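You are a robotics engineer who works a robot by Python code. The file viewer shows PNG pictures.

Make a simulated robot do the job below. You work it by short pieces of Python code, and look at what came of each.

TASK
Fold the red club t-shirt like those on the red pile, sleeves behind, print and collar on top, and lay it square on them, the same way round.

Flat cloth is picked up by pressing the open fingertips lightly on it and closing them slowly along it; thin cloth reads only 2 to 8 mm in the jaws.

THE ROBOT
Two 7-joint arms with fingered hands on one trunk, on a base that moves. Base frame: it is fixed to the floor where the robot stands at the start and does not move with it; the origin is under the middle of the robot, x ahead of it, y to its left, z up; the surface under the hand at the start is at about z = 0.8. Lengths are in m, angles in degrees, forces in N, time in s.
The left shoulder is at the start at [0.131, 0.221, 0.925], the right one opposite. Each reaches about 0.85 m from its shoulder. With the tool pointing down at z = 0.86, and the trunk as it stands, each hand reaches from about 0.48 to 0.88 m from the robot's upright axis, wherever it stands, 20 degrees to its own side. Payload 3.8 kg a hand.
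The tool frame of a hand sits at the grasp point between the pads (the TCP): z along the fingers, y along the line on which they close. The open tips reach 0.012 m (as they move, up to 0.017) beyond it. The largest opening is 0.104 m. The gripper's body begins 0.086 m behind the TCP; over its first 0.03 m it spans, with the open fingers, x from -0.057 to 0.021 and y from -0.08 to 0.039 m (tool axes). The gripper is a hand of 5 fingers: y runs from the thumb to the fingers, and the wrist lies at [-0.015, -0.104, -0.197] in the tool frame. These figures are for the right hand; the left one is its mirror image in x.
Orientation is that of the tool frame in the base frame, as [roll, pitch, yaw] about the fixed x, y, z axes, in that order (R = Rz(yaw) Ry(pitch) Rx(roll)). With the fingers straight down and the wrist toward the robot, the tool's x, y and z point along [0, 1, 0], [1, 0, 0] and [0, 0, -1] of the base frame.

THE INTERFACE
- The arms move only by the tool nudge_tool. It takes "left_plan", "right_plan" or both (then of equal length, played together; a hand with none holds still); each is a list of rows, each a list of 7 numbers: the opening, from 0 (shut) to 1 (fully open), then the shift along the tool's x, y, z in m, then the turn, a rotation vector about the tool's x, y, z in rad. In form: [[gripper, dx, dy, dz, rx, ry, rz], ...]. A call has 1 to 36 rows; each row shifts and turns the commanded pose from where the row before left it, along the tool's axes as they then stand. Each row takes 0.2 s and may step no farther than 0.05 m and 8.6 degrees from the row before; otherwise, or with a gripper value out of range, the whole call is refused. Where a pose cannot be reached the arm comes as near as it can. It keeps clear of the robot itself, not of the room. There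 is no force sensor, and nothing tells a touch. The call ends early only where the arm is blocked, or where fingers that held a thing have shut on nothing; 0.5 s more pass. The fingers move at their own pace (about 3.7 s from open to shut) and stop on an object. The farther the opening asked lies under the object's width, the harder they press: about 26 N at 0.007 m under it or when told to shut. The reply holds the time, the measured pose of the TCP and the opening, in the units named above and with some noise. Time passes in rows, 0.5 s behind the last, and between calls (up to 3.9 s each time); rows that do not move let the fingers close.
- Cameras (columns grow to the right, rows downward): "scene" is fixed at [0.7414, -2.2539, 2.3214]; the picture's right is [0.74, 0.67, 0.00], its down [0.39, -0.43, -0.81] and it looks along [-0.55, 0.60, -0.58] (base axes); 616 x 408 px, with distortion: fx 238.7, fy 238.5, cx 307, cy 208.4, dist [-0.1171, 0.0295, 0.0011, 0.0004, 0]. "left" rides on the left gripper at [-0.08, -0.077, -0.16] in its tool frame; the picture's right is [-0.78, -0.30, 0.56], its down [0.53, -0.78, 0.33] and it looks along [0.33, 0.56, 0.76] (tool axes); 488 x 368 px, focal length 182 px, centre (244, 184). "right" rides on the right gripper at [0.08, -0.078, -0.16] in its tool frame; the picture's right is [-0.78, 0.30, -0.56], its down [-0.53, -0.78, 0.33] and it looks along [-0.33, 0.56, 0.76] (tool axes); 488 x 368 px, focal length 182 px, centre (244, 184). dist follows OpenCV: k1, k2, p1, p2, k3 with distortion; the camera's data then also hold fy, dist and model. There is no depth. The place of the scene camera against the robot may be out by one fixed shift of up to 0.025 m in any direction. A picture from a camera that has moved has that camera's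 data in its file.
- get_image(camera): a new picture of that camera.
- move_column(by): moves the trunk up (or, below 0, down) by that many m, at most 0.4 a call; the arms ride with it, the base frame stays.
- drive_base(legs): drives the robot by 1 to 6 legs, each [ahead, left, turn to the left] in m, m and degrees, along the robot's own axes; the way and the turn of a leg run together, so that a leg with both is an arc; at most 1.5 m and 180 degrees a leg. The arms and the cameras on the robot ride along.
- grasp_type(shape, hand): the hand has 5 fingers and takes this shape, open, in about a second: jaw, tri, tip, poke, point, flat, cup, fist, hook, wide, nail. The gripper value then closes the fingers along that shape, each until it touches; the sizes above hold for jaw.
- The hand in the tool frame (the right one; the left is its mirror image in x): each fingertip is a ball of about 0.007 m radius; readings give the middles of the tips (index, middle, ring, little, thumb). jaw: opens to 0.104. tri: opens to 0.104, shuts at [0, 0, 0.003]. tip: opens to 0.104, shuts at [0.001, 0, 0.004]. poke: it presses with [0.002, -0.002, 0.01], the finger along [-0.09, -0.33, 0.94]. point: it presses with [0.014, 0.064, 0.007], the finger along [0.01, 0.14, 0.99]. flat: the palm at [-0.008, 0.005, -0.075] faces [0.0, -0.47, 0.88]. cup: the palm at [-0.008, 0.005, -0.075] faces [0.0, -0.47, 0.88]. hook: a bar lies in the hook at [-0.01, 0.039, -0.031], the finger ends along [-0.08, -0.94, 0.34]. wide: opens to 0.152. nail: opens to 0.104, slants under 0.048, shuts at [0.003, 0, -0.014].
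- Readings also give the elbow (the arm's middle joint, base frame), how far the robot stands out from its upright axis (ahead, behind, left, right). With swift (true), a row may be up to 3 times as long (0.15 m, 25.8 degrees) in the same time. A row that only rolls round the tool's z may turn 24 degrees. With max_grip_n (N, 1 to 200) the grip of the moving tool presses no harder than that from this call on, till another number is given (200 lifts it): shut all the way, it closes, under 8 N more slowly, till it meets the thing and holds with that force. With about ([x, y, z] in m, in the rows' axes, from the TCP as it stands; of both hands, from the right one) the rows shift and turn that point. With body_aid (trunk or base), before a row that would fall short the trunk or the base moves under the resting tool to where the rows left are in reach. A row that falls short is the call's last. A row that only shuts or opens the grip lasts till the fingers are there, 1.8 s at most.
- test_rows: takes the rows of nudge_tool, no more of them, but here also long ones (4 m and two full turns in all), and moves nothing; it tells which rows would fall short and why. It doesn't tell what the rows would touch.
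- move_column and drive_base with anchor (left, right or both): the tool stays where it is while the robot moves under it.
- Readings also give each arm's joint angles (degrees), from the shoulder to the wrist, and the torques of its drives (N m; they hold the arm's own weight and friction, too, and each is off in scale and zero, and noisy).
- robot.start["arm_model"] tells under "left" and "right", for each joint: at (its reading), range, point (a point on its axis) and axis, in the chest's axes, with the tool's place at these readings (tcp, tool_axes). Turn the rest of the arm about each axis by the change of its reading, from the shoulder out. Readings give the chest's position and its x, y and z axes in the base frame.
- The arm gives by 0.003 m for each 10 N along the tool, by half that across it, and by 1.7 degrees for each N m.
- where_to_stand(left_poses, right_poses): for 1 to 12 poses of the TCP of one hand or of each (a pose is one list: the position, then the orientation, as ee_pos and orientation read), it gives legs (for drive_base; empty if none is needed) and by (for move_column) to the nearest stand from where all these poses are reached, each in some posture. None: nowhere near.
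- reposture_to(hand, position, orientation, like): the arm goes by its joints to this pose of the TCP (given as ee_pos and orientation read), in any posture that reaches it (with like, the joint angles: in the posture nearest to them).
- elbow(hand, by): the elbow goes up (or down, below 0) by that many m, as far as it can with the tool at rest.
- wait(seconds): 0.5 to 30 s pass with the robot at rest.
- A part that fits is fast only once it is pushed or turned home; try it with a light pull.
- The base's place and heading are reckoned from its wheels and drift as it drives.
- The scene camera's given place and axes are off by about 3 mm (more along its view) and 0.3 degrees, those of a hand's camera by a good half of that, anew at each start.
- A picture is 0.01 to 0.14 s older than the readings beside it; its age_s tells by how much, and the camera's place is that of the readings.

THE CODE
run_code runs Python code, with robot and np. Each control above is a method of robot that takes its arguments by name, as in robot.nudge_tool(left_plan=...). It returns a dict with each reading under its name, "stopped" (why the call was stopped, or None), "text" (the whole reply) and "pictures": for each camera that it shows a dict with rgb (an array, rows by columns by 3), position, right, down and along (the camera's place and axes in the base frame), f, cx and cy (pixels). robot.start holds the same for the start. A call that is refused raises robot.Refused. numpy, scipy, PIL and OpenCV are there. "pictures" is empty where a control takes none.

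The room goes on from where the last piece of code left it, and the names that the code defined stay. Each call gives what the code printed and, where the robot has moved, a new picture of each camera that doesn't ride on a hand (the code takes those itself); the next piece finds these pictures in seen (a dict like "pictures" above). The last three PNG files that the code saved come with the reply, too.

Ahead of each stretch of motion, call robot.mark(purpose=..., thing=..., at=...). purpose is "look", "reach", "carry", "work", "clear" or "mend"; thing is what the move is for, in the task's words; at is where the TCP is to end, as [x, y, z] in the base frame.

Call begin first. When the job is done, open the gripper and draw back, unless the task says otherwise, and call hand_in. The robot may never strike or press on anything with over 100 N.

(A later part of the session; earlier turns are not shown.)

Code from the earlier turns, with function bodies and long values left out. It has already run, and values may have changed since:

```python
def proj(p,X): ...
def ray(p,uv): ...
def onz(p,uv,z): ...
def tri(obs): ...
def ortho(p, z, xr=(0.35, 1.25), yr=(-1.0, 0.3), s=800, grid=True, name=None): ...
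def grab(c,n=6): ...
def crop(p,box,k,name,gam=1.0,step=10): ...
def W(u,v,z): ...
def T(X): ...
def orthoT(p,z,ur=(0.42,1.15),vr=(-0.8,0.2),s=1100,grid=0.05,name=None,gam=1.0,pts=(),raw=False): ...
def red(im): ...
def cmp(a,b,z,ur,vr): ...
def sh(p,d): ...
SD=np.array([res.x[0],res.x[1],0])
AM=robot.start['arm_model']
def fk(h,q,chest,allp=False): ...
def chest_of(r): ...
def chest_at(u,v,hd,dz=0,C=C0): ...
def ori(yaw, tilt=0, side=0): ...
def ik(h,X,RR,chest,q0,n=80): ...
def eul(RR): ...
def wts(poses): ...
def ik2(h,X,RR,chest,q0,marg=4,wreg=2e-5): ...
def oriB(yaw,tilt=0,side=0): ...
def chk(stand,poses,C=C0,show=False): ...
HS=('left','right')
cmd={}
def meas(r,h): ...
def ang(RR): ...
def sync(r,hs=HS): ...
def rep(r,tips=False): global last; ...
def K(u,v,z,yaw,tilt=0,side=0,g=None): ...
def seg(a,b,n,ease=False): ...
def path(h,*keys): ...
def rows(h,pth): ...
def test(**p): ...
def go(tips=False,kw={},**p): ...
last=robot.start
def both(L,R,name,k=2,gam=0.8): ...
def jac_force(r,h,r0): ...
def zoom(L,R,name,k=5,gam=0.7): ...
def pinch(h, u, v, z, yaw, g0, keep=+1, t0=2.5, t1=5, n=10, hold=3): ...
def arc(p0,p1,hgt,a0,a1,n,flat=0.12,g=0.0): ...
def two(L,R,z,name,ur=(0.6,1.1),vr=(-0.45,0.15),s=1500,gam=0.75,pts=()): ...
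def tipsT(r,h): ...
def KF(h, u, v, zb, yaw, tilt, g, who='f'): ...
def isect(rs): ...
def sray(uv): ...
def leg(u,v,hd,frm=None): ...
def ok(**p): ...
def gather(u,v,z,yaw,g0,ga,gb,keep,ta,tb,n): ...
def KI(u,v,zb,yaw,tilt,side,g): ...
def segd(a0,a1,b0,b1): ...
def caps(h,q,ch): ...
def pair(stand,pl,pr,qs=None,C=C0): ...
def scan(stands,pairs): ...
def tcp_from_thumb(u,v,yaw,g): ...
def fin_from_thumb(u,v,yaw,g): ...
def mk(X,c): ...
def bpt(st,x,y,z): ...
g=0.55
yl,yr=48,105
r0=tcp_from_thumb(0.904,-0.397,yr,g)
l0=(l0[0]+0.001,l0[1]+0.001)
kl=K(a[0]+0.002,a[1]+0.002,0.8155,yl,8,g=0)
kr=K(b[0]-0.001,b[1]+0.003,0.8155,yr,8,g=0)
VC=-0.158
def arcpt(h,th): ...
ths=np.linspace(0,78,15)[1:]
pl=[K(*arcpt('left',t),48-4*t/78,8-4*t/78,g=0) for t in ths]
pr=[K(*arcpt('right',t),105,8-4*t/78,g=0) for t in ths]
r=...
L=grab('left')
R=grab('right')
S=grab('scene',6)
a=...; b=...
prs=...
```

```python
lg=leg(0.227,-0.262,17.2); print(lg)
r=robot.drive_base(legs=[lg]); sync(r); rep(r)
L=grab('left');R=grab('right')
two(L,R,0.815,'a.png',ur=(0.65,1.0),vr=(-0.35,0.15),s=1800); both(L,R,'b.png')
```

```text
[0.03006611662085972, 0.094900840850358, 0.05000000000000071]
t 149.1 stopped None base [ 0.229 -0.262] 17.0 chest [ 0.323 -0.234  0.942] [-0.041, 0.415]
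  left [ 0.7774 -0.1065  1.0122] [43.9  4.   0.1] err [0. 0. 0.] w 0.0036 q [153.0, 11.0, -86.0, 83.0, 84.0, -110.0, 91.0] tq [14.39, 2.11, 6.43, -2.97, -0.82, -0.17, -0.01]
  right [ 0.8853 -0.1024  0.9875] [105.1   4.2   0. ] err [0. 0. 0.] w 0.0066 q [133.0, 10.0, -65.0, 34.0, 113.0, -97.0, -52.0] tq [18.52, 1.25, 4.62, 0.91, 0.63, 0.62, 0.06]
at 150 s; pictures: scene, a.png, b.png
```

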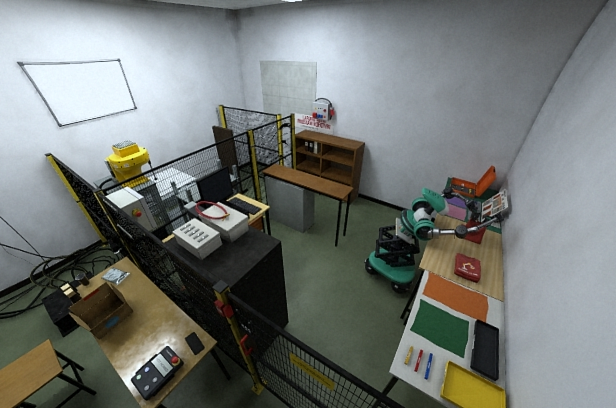

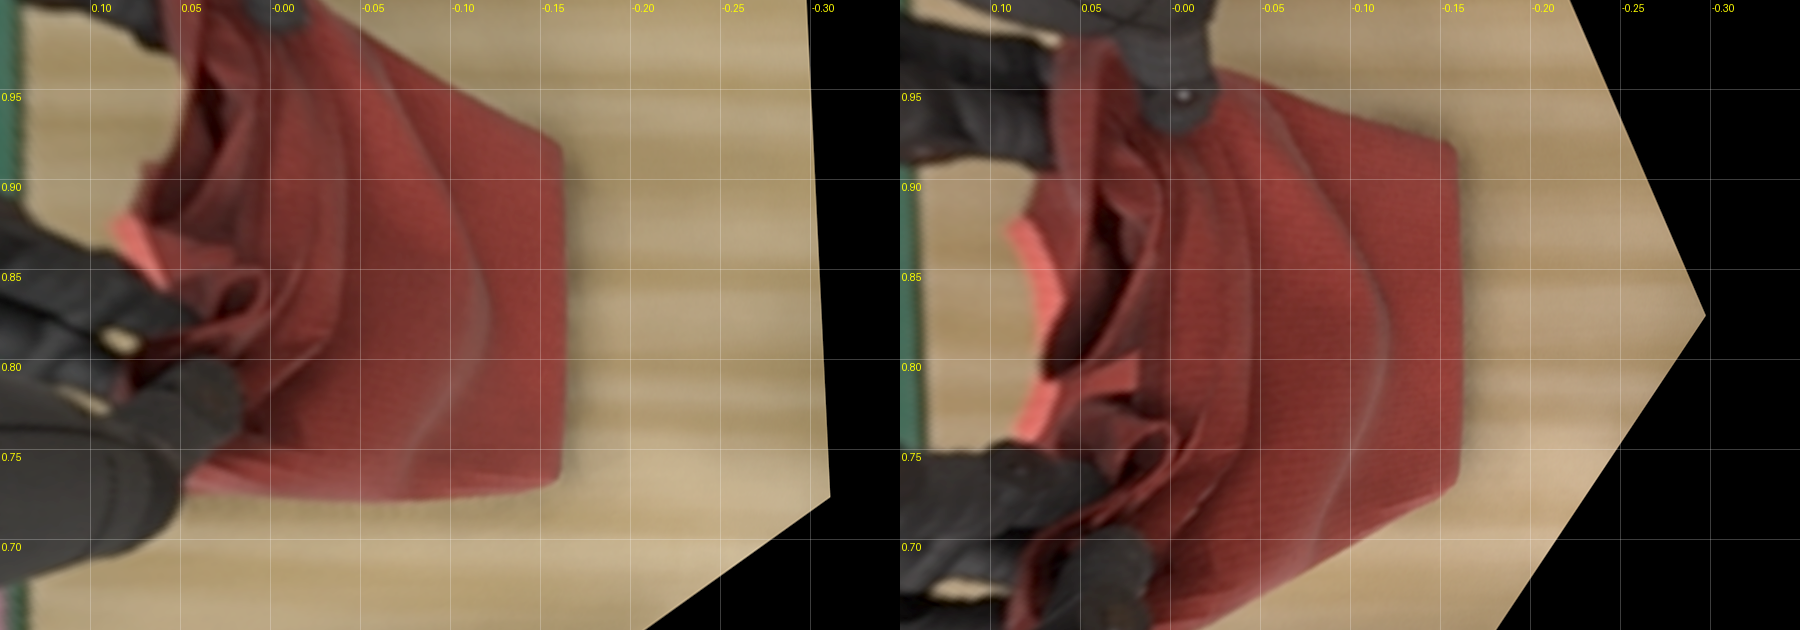

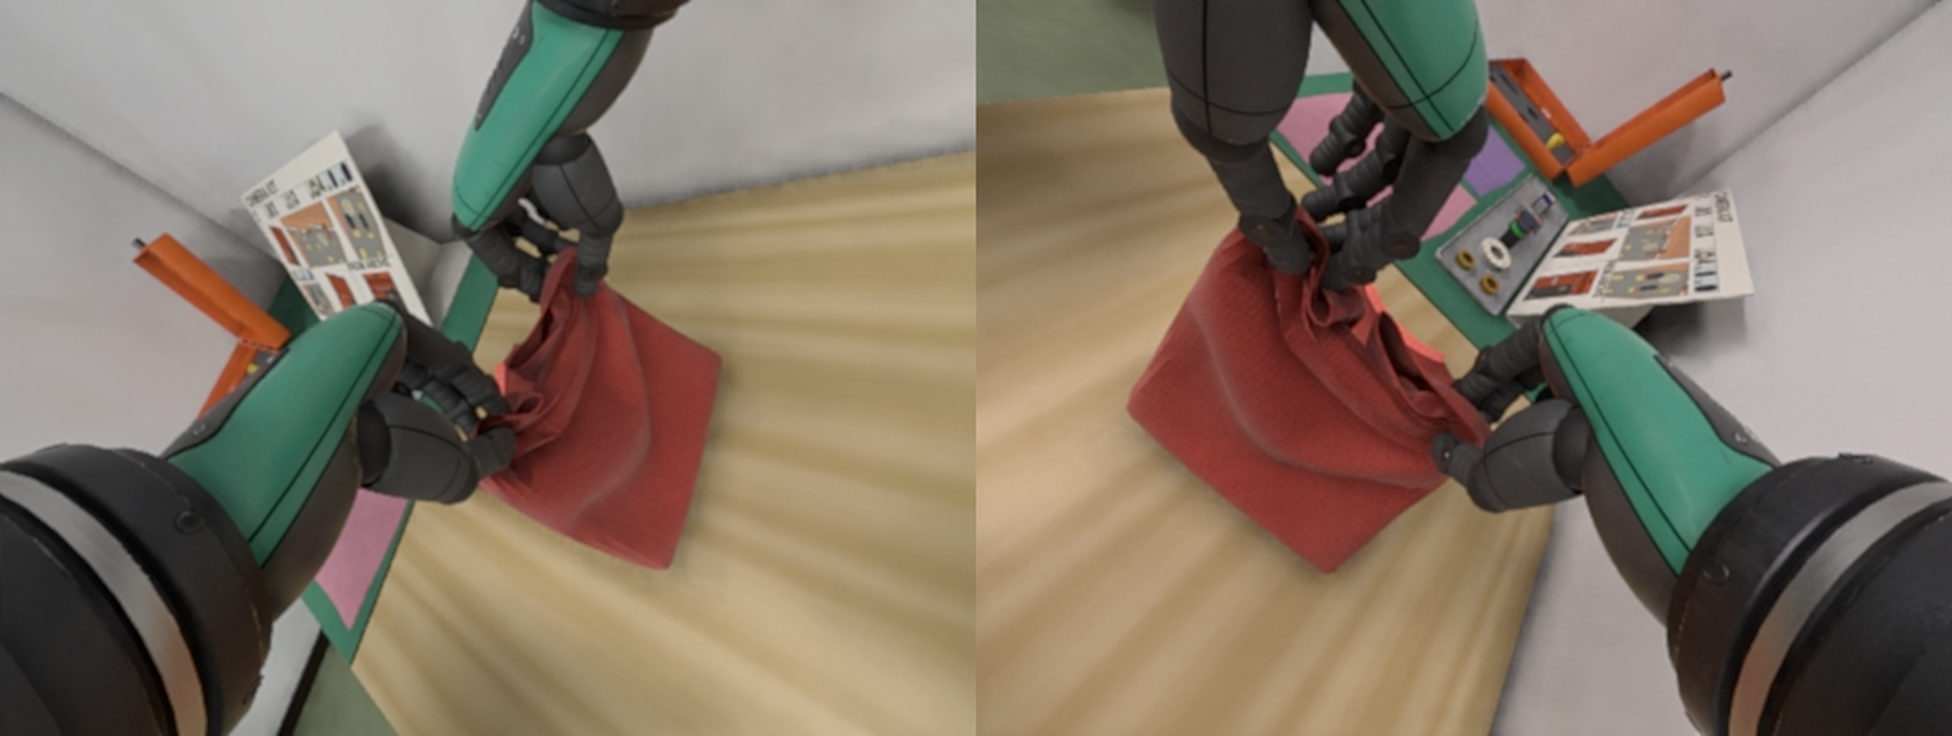

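```python
def arc2(h,s):
    p0=T(cmd0[h][0]); c=np.array([-0.16,0.815]); end={'left':(0.759,0.048,0.862),'right':(0.887,0.025,0.858)}[h]
    a0=np.arctan2(p0[2]-c[1],p0[1]-c[0]);R0=np.hypot(p0[2]-c[1],p0[1]-c[0])
    a1=np.arctan2(end[2]-c[1],end[1]-c[0]);R1=np.hypot(end[2]-c[1],end[1]-c[0])
    a=a0+(a1-a0)*s;Rr=R0+(R1-R0)*s**2-0.004*np.sin(np.pi*s)
    return p0[0]+(end[0]-p0[0])*min(1,1.5*s),c[0]+Rr*np.cos(a),c[1]+Rr*np.sin(a)
cmd0=dict(cmd); ss=np.linspace(0,1,13)[1:]; ss=0.5*ss+0.5*(3*ss**2-2*ss**3)
pl=[K(*arc2('left',s),44+6*s,4-10*s,g=0) for s in ss]
pr=[K(*arc2('right',s),105-3*s,4-6*s,g=0) for s in ss]
test(left=pl,right=pr)
```

```text
left 12 max step 0.023 1.2
right 12 max step 0.019 0.7
right hand would fall short: row 6, 8 (row 6: the arm is stretched; short by 0.01 m and 0.0 degrees; no clear posture reaches the last pose from here; it does with the base 0.071 m ahead and 0.071 to the left; it does with the tool turned by [27.0, -12.0, 1.0] degrees about the base axes; with body_aid the robot looks for a place from which the rows are in reach)
left fingertips at the last pose, as now bent (base frame): [[0.754, 0.168, 0.858], [0.737, 0.174, 0.858], [0.721, 0.18, 0.861], [0.71, 0.19, 0.874], [0.741, 0.157, 0.861]]
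right fingertips at the last pose, as now bent (base frame): [[0.864, 0.167, 0.854], [0.88, 0.172, 0.855], [0.898, 0.173, 0.859], [0.91, 0.179, 0.871], [0.873, 0.152, 0.858]]
at 150 s; pictures: scene
```

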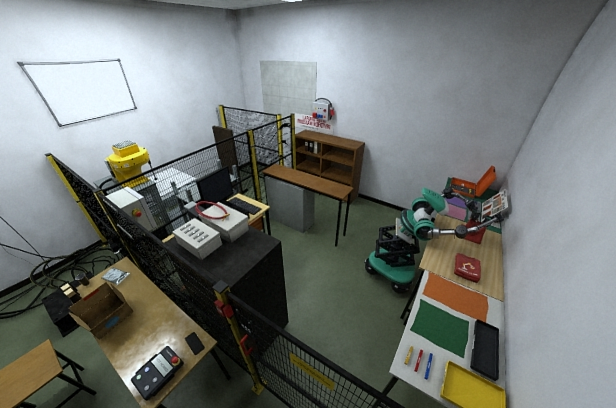

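```python
for yrf,trf,ylf,tlf in [(90,4,40,-3),(85,4,38,-3),(80,2,35,-3),(92,8,42,-3)]:
    pl=[K(*arc2('left',s),44+(ylf-44)*min(1,1.5*s),4+(tlf-4)*s,g=0) for s in ss]
    pr=[K(*arc2('right',s),105+(yrf-105)*min(1,1.5*s),4+(trf-4)*s,g=0) for s in ss]
    print(yrf,trf,ylf,ok(left=pl+[K(0.759,0.06,0.845,ylf,tlf,g=0)],right=pr+[K(0.887,0.037,0.845,yrf,trf,g=0)]))
    scan([(0.229,-0.262,17)],[((*arc2('left',s),44+(ylf-44)*min(1,1.5*s),4+(tlf-4)*s),(*arc2('right',s),105+(yrf-105)*min(1,1.5*s),4+(trf-4)*s)) for s in (0.3,0.6,1)])
```

```text
90 4 40 True
(0.229, -0.262, 17)   0   0  20 |   0   0  16 |   0   0   8
85 4 38 True
(0.229, -0.262, 17)   0   0  19 |   0   0  14 |   0   0   4
80 2 35 True
(0.229, -0.262, 17)   0   0  19 |   0   0  15 |   0   0   5
92 8 42 True
(0.229, -0.262, 17)   0   0  21 |   0   0  17 |   0   0  13
at 150 s; pictures: scene
```

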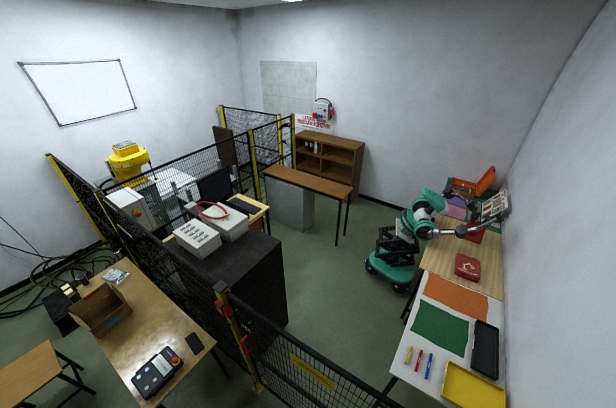

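```python
yrf,trf,ylf,tlf=90,4,40,-3
pl=[K(*arc2('left',s),44+(ylf-44)*min(1,1.5*s),4+(tlf-4)*s,g=0) for s in ss]
pr=[K(*arc2('right',s),105+(yrf-105)*min(1,1.5*s),4+(trf-4)*s,g=0) for s in ss]
if ok(left=pl,right=pr): r=go(left=pl,right=pr)
L=grab('left');R=grab('right')
two(L,R,0.82,'a.png',ur=(0.65,1.0),vr=(-0.25,0.18),s=2000); both(L,R,'b.png')
S=grab('scene',6); orthoT(sh(S,SD),0.82,(0.6,1.05),(-0.75,0.2),1500,name='c.png',gam=0.8)
```

```text
t 152.4 stopped None base [ 0.229 -0.262] 17.0 chest [ 0.323 -0.234  0.942] [-0.041, 0.415]
  left [0.7597 0.0486 0.862 ] [40.1 -2.9  0.2] err [0.7 0.6 0. ] w 0.0036 q [139.0, 44.0, -93.0, 109.0, 76.0, -95.0, 85.0] tq [14.47, -1.8, 7.53, -1.27, -0.46, -0.59, -0.06]
  right [0.8869 0.0259 0.858 ] [90.1  4.   0. ] err [-0.1  0.9  0. ] w 0.0054 q [121.0, 2.0, -72.0, 40.0, 103.0, -72.0, -36.0] tq [20.34, 2.33, 5.6, 0.05, 0.0, 1.04, -0.03]
at 153 s; pictures: scene, a.png, b.png, c.png
```

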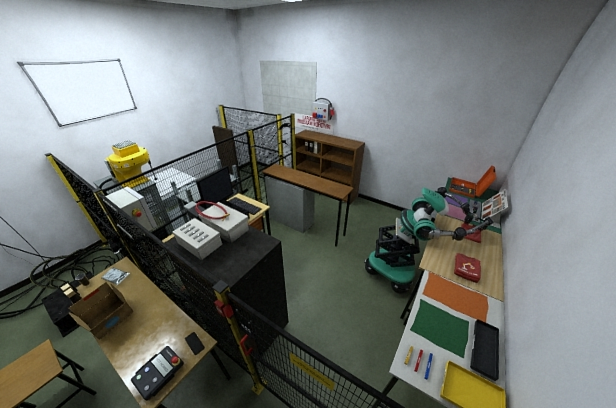

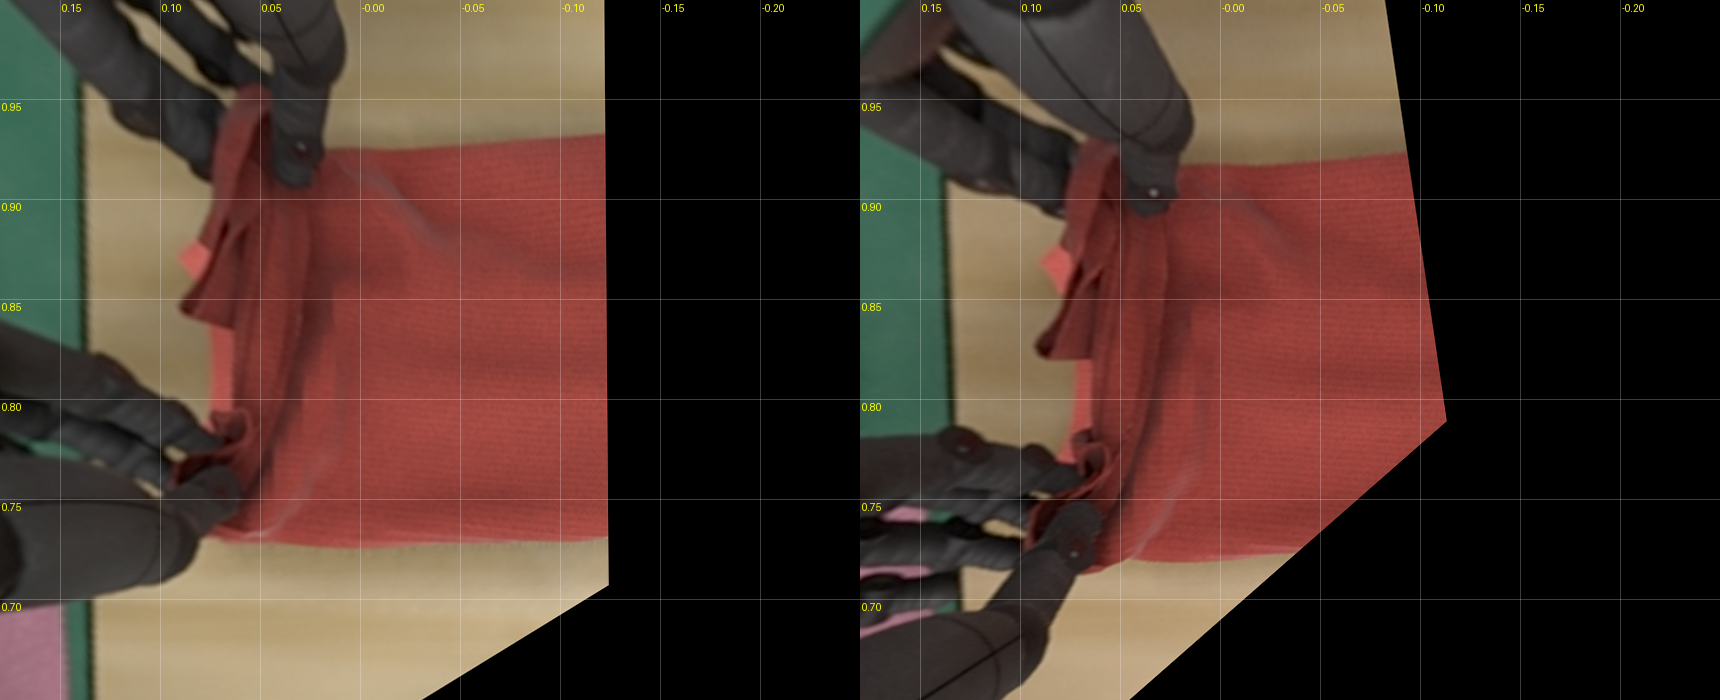

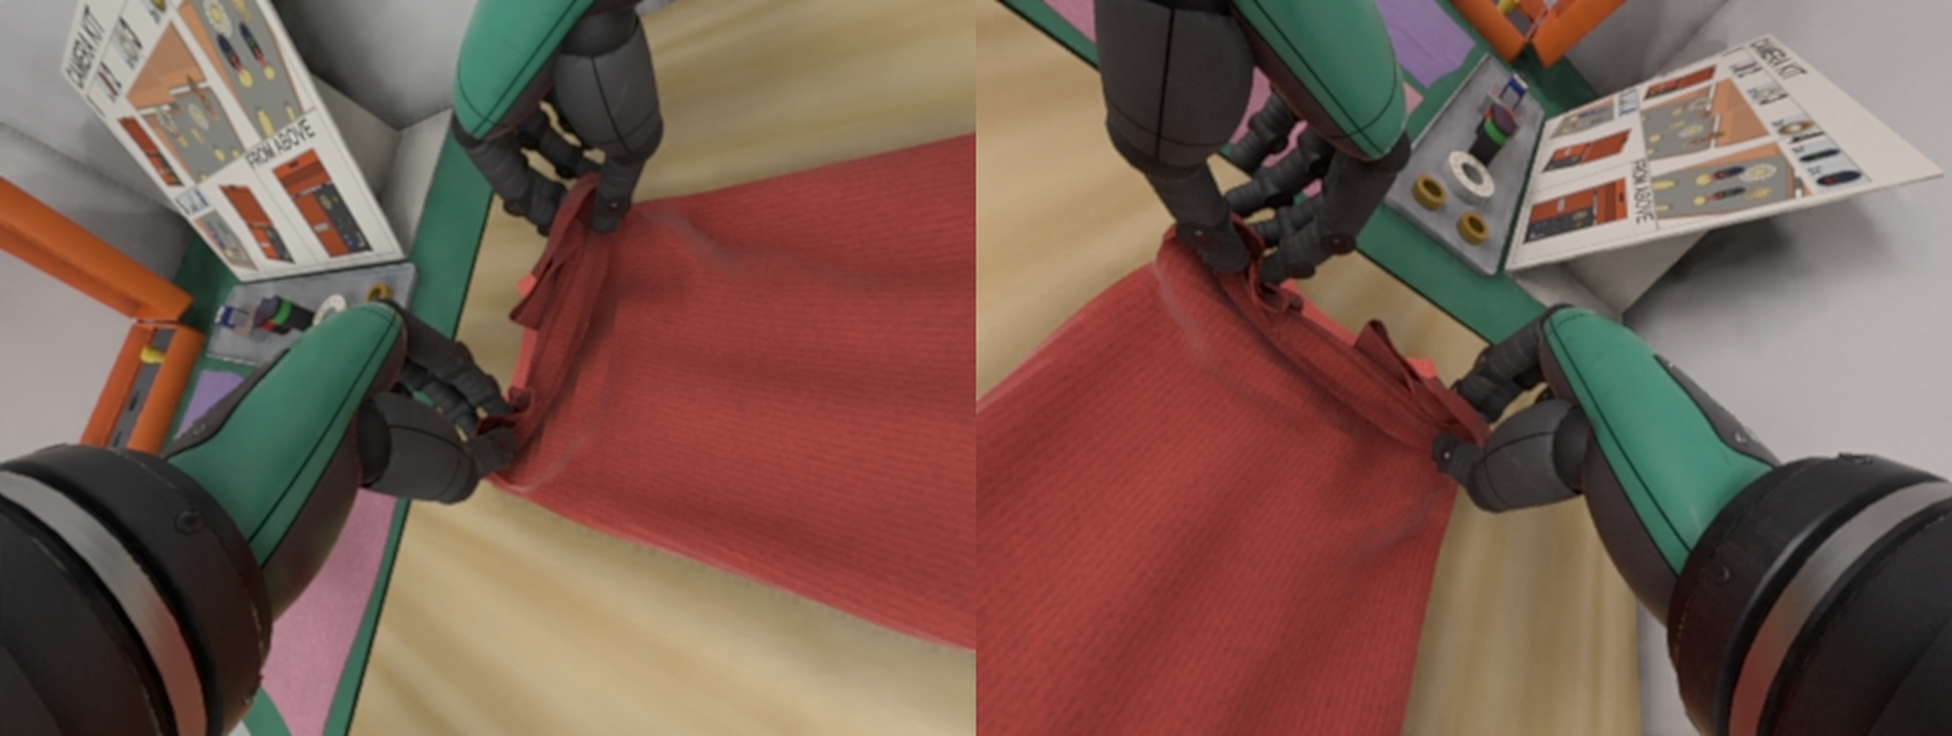

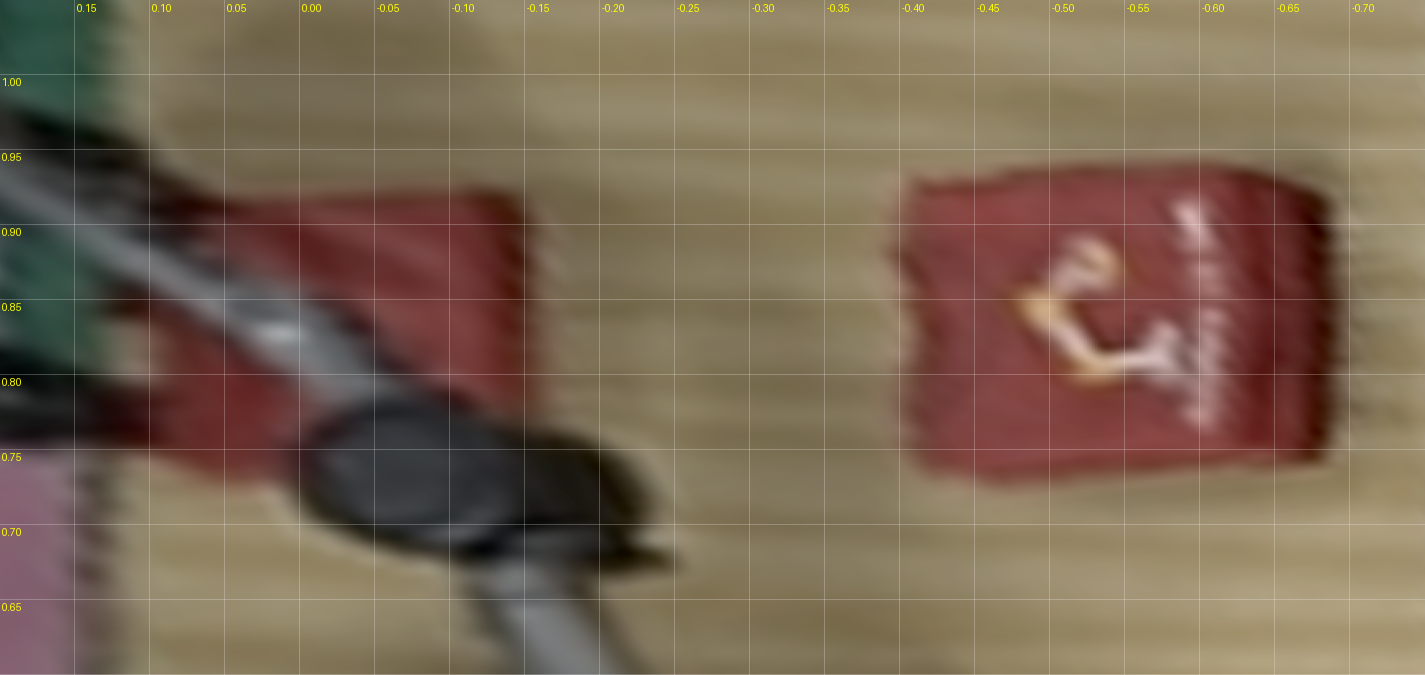

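```python
for a,b in [((202,131),(266,134)),((208,132),(260,137))]:
    X,e=tri([(L,a),(R,b)]); print(T(X).round(4),e, T(onz(L,a,0.81)).round(3),T(onz(R,b,0.81)).round(3))
print(T(tri([(R,(482,86)),(sh(S,SD),(507.5,206))])[0]))
# hem edge points
for a,b in [((255,159),(199,160)),((264,198),(160,149))]:
    X,e=tri([(L,a),(R,b)]); print('hem',T(X).round(4),e)
zoom(L,R,'a.png')
for h in HS: print(h,tipsT(last,h).round(4).tolist())
```

```text
[0.9065 0.2408 0.8142] [array([-1.2, -1.1]), array([-1.3,  0.7])] [0.907 0.242 0.81 ] [0.911 0.252 0.81 ]
[0.8886 0.1944 0.8333] [array([-0.8, -0.6]), array([-0.8,  0.5])] [0.903 0.222 0.81 ] [0.9   0.231 0.81 ]
[1.06609397 0.26096152 1.06838721]
hem [0.8188 0.0451 0.8785] [array([0.9, 0.4]), array([ 0.8, -0.8])]
hem [0.7846 0.0387 0.8614] [array([-2.7, -1.8]), array([-3.3,  2.1])]
left [[0.7717, 0.051, 0.8577], [0.759, 0.0614, 0.8577], [0.7442, 0.0708, 0.8608], [0.7373, 0.0863, 0.8735], [0.7574, 0.0439, 0.8603]]
right [[0.8805, 0.0371, 0.8551], [0.8977, 0.0357, 0.8553], [0.9147, 0.0297, 0.8586], [0.9294, 0.0315, 0.8704], [0.8847, 0.0199, 0.856]]
at 153 s; pictures: a.png
```

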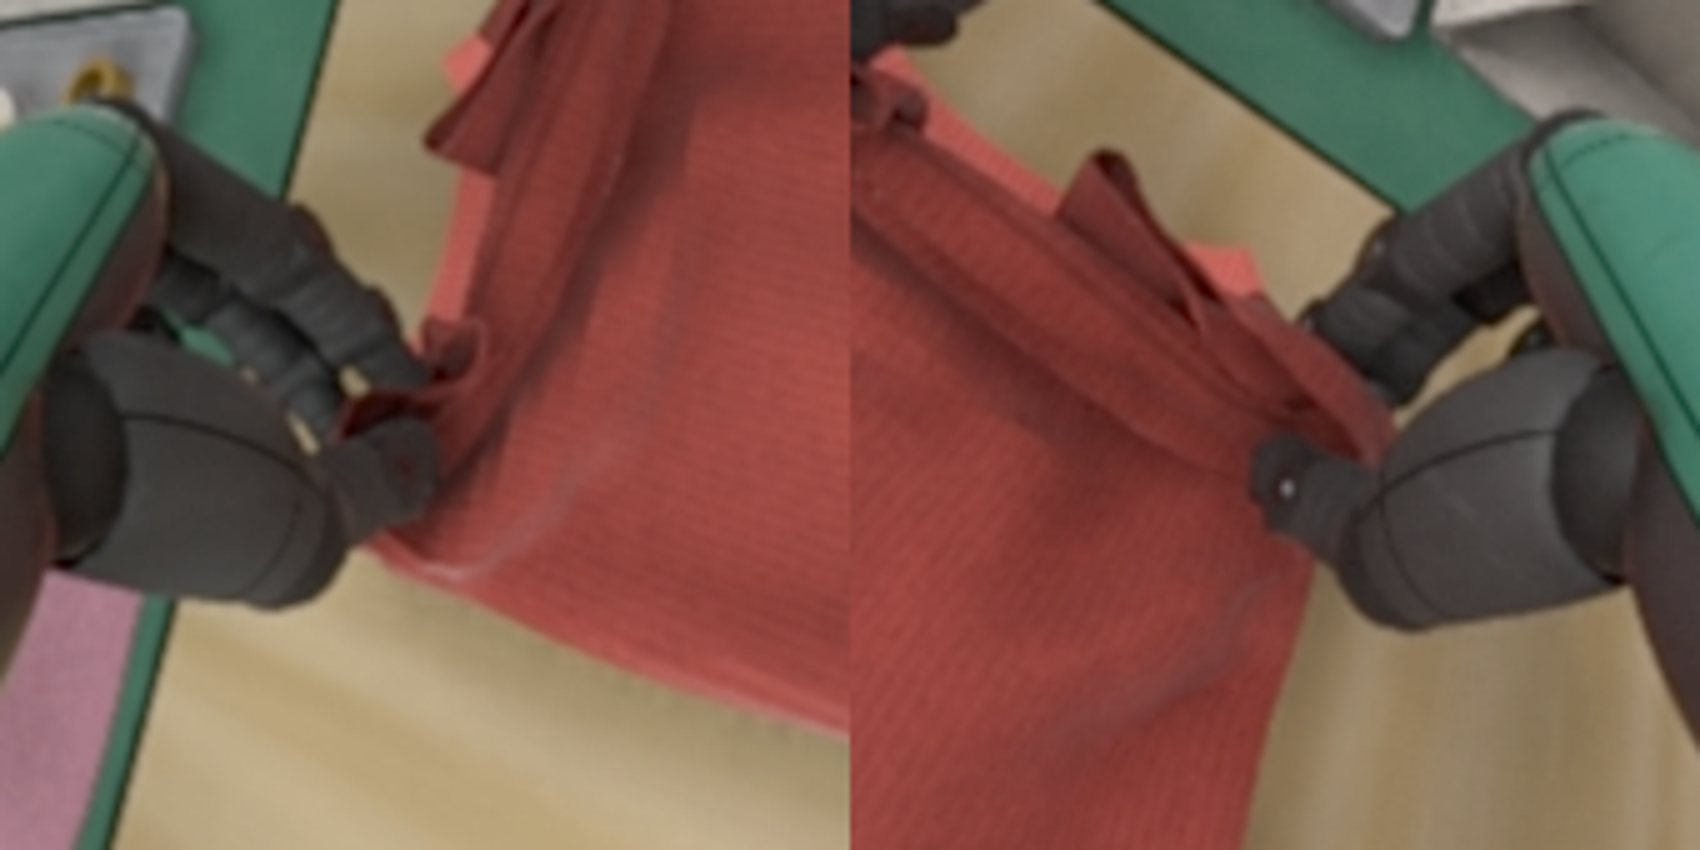

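```python
robot.mark(purpose='work',thing='lay the hem of the red club t-shirt flat on its shoulders',at=W(0.757,0.06,0.84).tolist())
kl=K(0.757,0.052,0.84,42,0,g=0); kr=K(0.888,0.033,0.839,89,4,g=0)
pl=path('left',(kl,3)); pr=path('right',(kr,3))
n=8
for i in range(1,n+1):
    s=i/n
    pl.append(KF('left',0.752,0.047+0.010*s,0.837-0.002*s,42+3*s,0+10*s,0.08+0.32*s,'t'))
    pr.append(KF('right',0.888,0.026+0.012*s,0.836-0.002*s,89-2*s,4+8*s,0.08+0.32*s,'t'))
if ok(left=pl,right=pr): r=go(left=pl,right=pr)
L=grab('left');R=grab('right')
pts=[tipsT(last,h)[i] for h in HS for i in (0,1,2,4)]
two(L,R,0.828,'a.png',ur=(0.68,0.98),vr=(-0.1,0.16),s=3000,pts=pts); both(L,R,'b.png')
```

```text
t 156.2 stopped None base [ 0.229 -0.262] 17.0 chest [ 0.323 -0.234  0.942] [-0.041, 0.415]
  left [0.7714 0.0769 0.843 ] [44.8 10.   0. ] err [-0.3  0.2  0. ] w 0.0408 q [138.0, 46.0, -98.0, 115.0, 60.0, -95.0, 94.0] tq [14.5, -2.15, 8.13, -1.59, -0.94, -0.14, 0.01]
  right [0.8891 0.0657 0.844 ] [87.1 12.1 -0.1] err [-0.3  0.2  1.1] w 0.0405 q [117.0, 1.0, -70.0, 42.0, 102.0, -62.0, -34.0] tq [19.85, 0.75, 5.99, 1.22, 0.42, 0.8, 0.09]
at 156 s; pictures: scene, a.png, b.png
```

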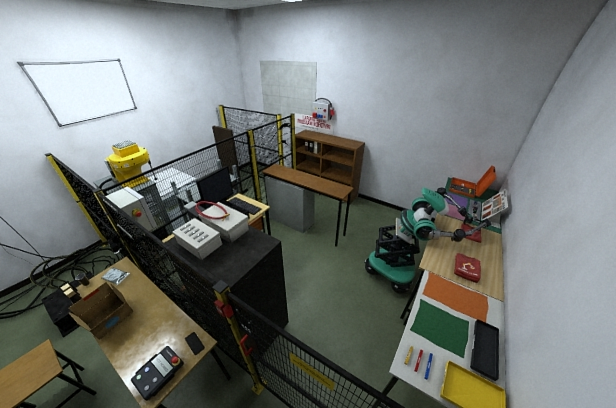

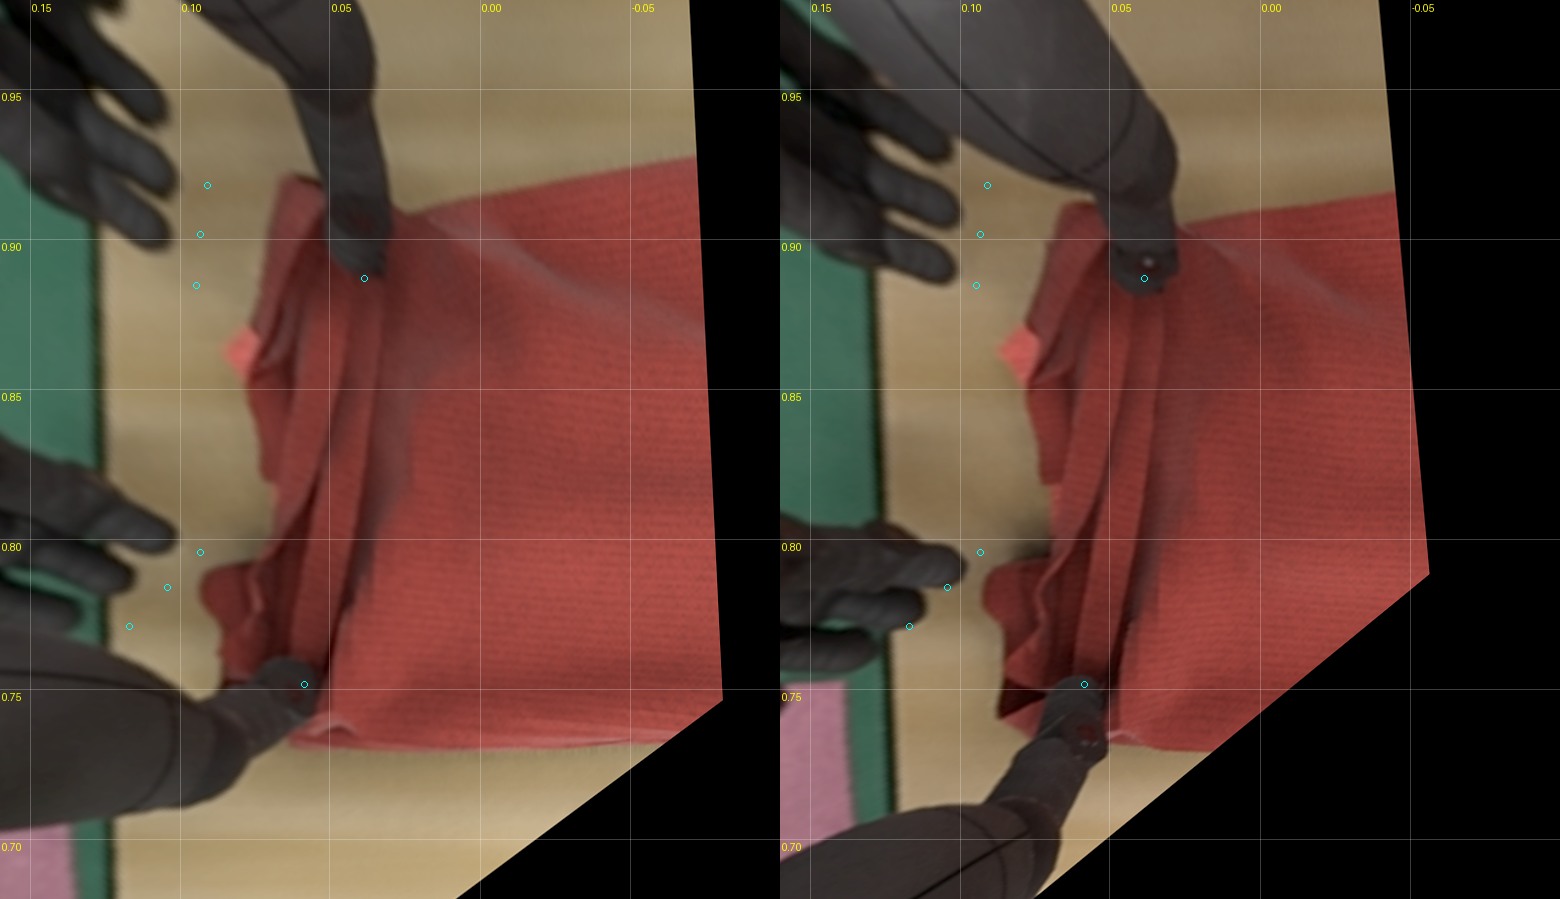

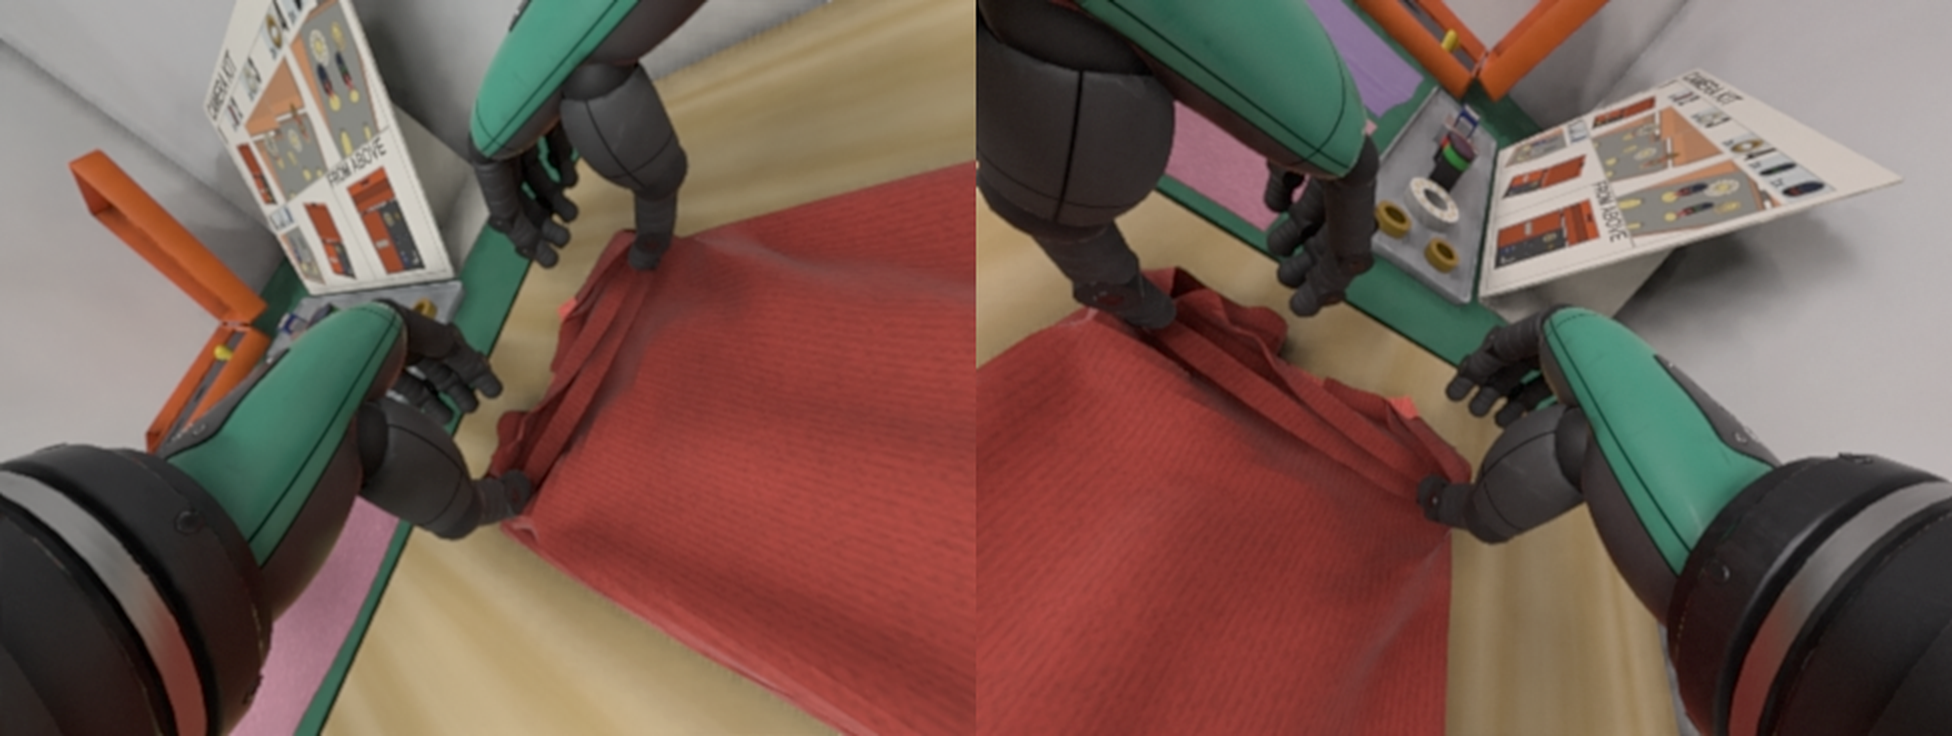

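```python
def pairpose(c,phi,z,tilt,half=0.068,al=22,ar=22):
    # c: centre (u,v); phi: pair yaw; left hand lies to the left of phi
    n=np.array([-np.sin(np.radians(phi)),np.cos(np.radians(phi))])
    l=np.array(c)+half*n; r_=np.array(c)-half*n
    return (l[0],l[1],z,phi-al,tilt),(r_[0],r_[1],z,phi+ar,tilt)
print('pick')
scan([(0.229,-0.262,17)],[pairpose((0.827,-0.138),90,0.82,9,0.072),pairpose((0.827,-0.12),90,0.82,16,0.066),pairpose((0.82,-0.09),90,0.95,8),pairpose((0.80,-0.10),80,1.07,5),pairpose((0.78,-0.17),45,1.09,3),pairpose((0.76,-0.25),0,1.09,3)])
print('place')
prs=[pairpose((0.76,-0.25),0,1.09,3),pairpose((0.78,-0.33),-45,1.09,3),pairpose((0.822,-0.41),-90,1.08,0,al=15,ar=30),pairpose((0.822,-0.55),-90,1.02,0,al=15,ar=30),pairpose((0.822,-0.65),-90,0.89,0,al=15,ar=30),pairpose((0.822,-0.65),-90,0.89,-12,al=15,ar=30),pairpose((0.822,-0.69),-90,0.89,10,al=15,ar=30)]
scan([(0.228,-0.43,-17),(0.228,-0.47,-17),(0.228,-0.40,-25),(0.228,-0.45,-25),(0.21,-0.35,-33),(0.21,-0.40,-33),(0.21,-0.45,-33)],prs)
```

```text
pick
(0.229, -0.262, 17)   0   0  28 |   0   0  29 |   0   0  18 |  25   2  13 |   0   0   8 |   0   0   8
place
(0.228, -0.43, -17)   1   0   9 |   0   2  11 |   5  50   5 |   0   0   3 |   0   0   6 |   7   0 -25 |   0   0  25
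(0.228, -0.47, -17)  10  23  32 |   0  27  39 |   6  66  26 |   0   2   6 |   0   0   6 |   0   0 -17 |   0   0  25
(0.228, -0.4, -25)  32  14  28 |   0  14  24 |   0  53  50 |   0   0   6 |   0   0   6 |   0   0 -17 |   0   0  25
(0.228, -0.45, -25)   0  41  52 |   0  44  60 |   0  81  72 |   0   0   6 |   0   0   6 |   0   0 -17 |   0   0  25
(0.21, -0.35, -33)   0  28  34 |   0  23  35 |   0  65  70 |   0   0   6 |   0   0   6 |   2   0 -20 |   0   0  25
(0.21, -0.4, -33)   0  52  63 |   0  50  68 |   0  91  89 |   0   9  14 |   0   0   6 |   0   0 -17 |   0   0  25
(0.21, -0.45, -33)   0  80  97 |  20  78  98 |  12 118 118 |   0  32  36 |   0   0   6 |   0   0 -17 |   0   0  25
at 156 s; pictures: none, as the robot has not moved
```

```python
g=0.52; yl,yr=68,112
l0=tcp_from_thumb(0.742,-0.171,yl,g); r0=tcp_from_thumb(0.913,-0.171,yr,g); print(l0,r0)
pl=path('left',(K(0.769,0.072,0.868,46,10,g=0.42),2),(K(0.765,0.03,0.882,50,10,g=0.45),2),(K(l0[0],-0.10,0.875,66,9,g=g),5),(K(*l0,0.856,yl,9,g=g),3))
pr=path('right',(K(0.889,0.061,0.868,88,12,g=0.42),2),(K(0.892,0.02,0.882,94,11,g=0.45),2),(K(r0[0],-0.10,0.875,110,9,g=g),5),(K(*r0,0.856,yr,9,g=g),3))
robot.mark(purpose='reach',thing='closed end of the folded red club t-shirt',at=W(*l0,0.822).tolist())
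if ok(left=pl,right=pr): r=go(left=pl,right=pr,kw=dict(max_grip_n=7))
L=grab('left');R=grab('right')
pts=[tipsT(last,h)[i] for h in HS for i in (0,1,2,4)]
two(L,R,0.818,'a.png',ur=(0.68,0.98),vr=(-0.22,0.12),s=2600,pts=pts); both(L,R,'b.png')
print(AM['left']['range'],AM['right']['range'])
```

```text
(np.float64(0.7551262150332936), np.float64(-0.13851147773597977)) (np.float64(0.8998737849667064), np.float64(-0.13851147773597977))
t 159.1 stopped None base [ 0.229 -0.262] 17.0 chest [ 0.323 -0.234  0.942] [-0.041, 0.415]
  left [ 0.7543 -0.1381  0.8559] [67.9  8.9 -0.2] err [-0.8  0.4 -0.1] w 0.0531 q [148.0, 0.0, -102.0, 91.0, 90.0, -112.0, 131.0] tq [14.08, 2.85, 6.5, -3.1, -0.58, -0.83, 0.02]
  right [ 0.8998 -0.1384  0.8571] [ 1.117e+02  9.000e+00 -1.000e-01] err [-0.1  0.1  1.1] w 0.0537 q [114.0, 25.0, -63.0, 54.0, 115.0, -90.0, -61.0] tq [19.61, 0.08, 6.38, 0.86, 0.81, 0.39, 0.05]
[[-66.0, 170.0], [-23.0, 147.0], [-147.0, 147.0], [2.0, 144.0], [-164.0, 164.0], [-115.0, 115.0], [-172.0, 172.0]] [[-66.0, 170.0], [-23.0, 147.0], [-147.0, 147.0], [2.0, 144.0], [-164.0, 164.0], [-115.0, 115.0], [-172.0, 172.0]]
at 159 s; pictures: scene, a.png, b.png
```

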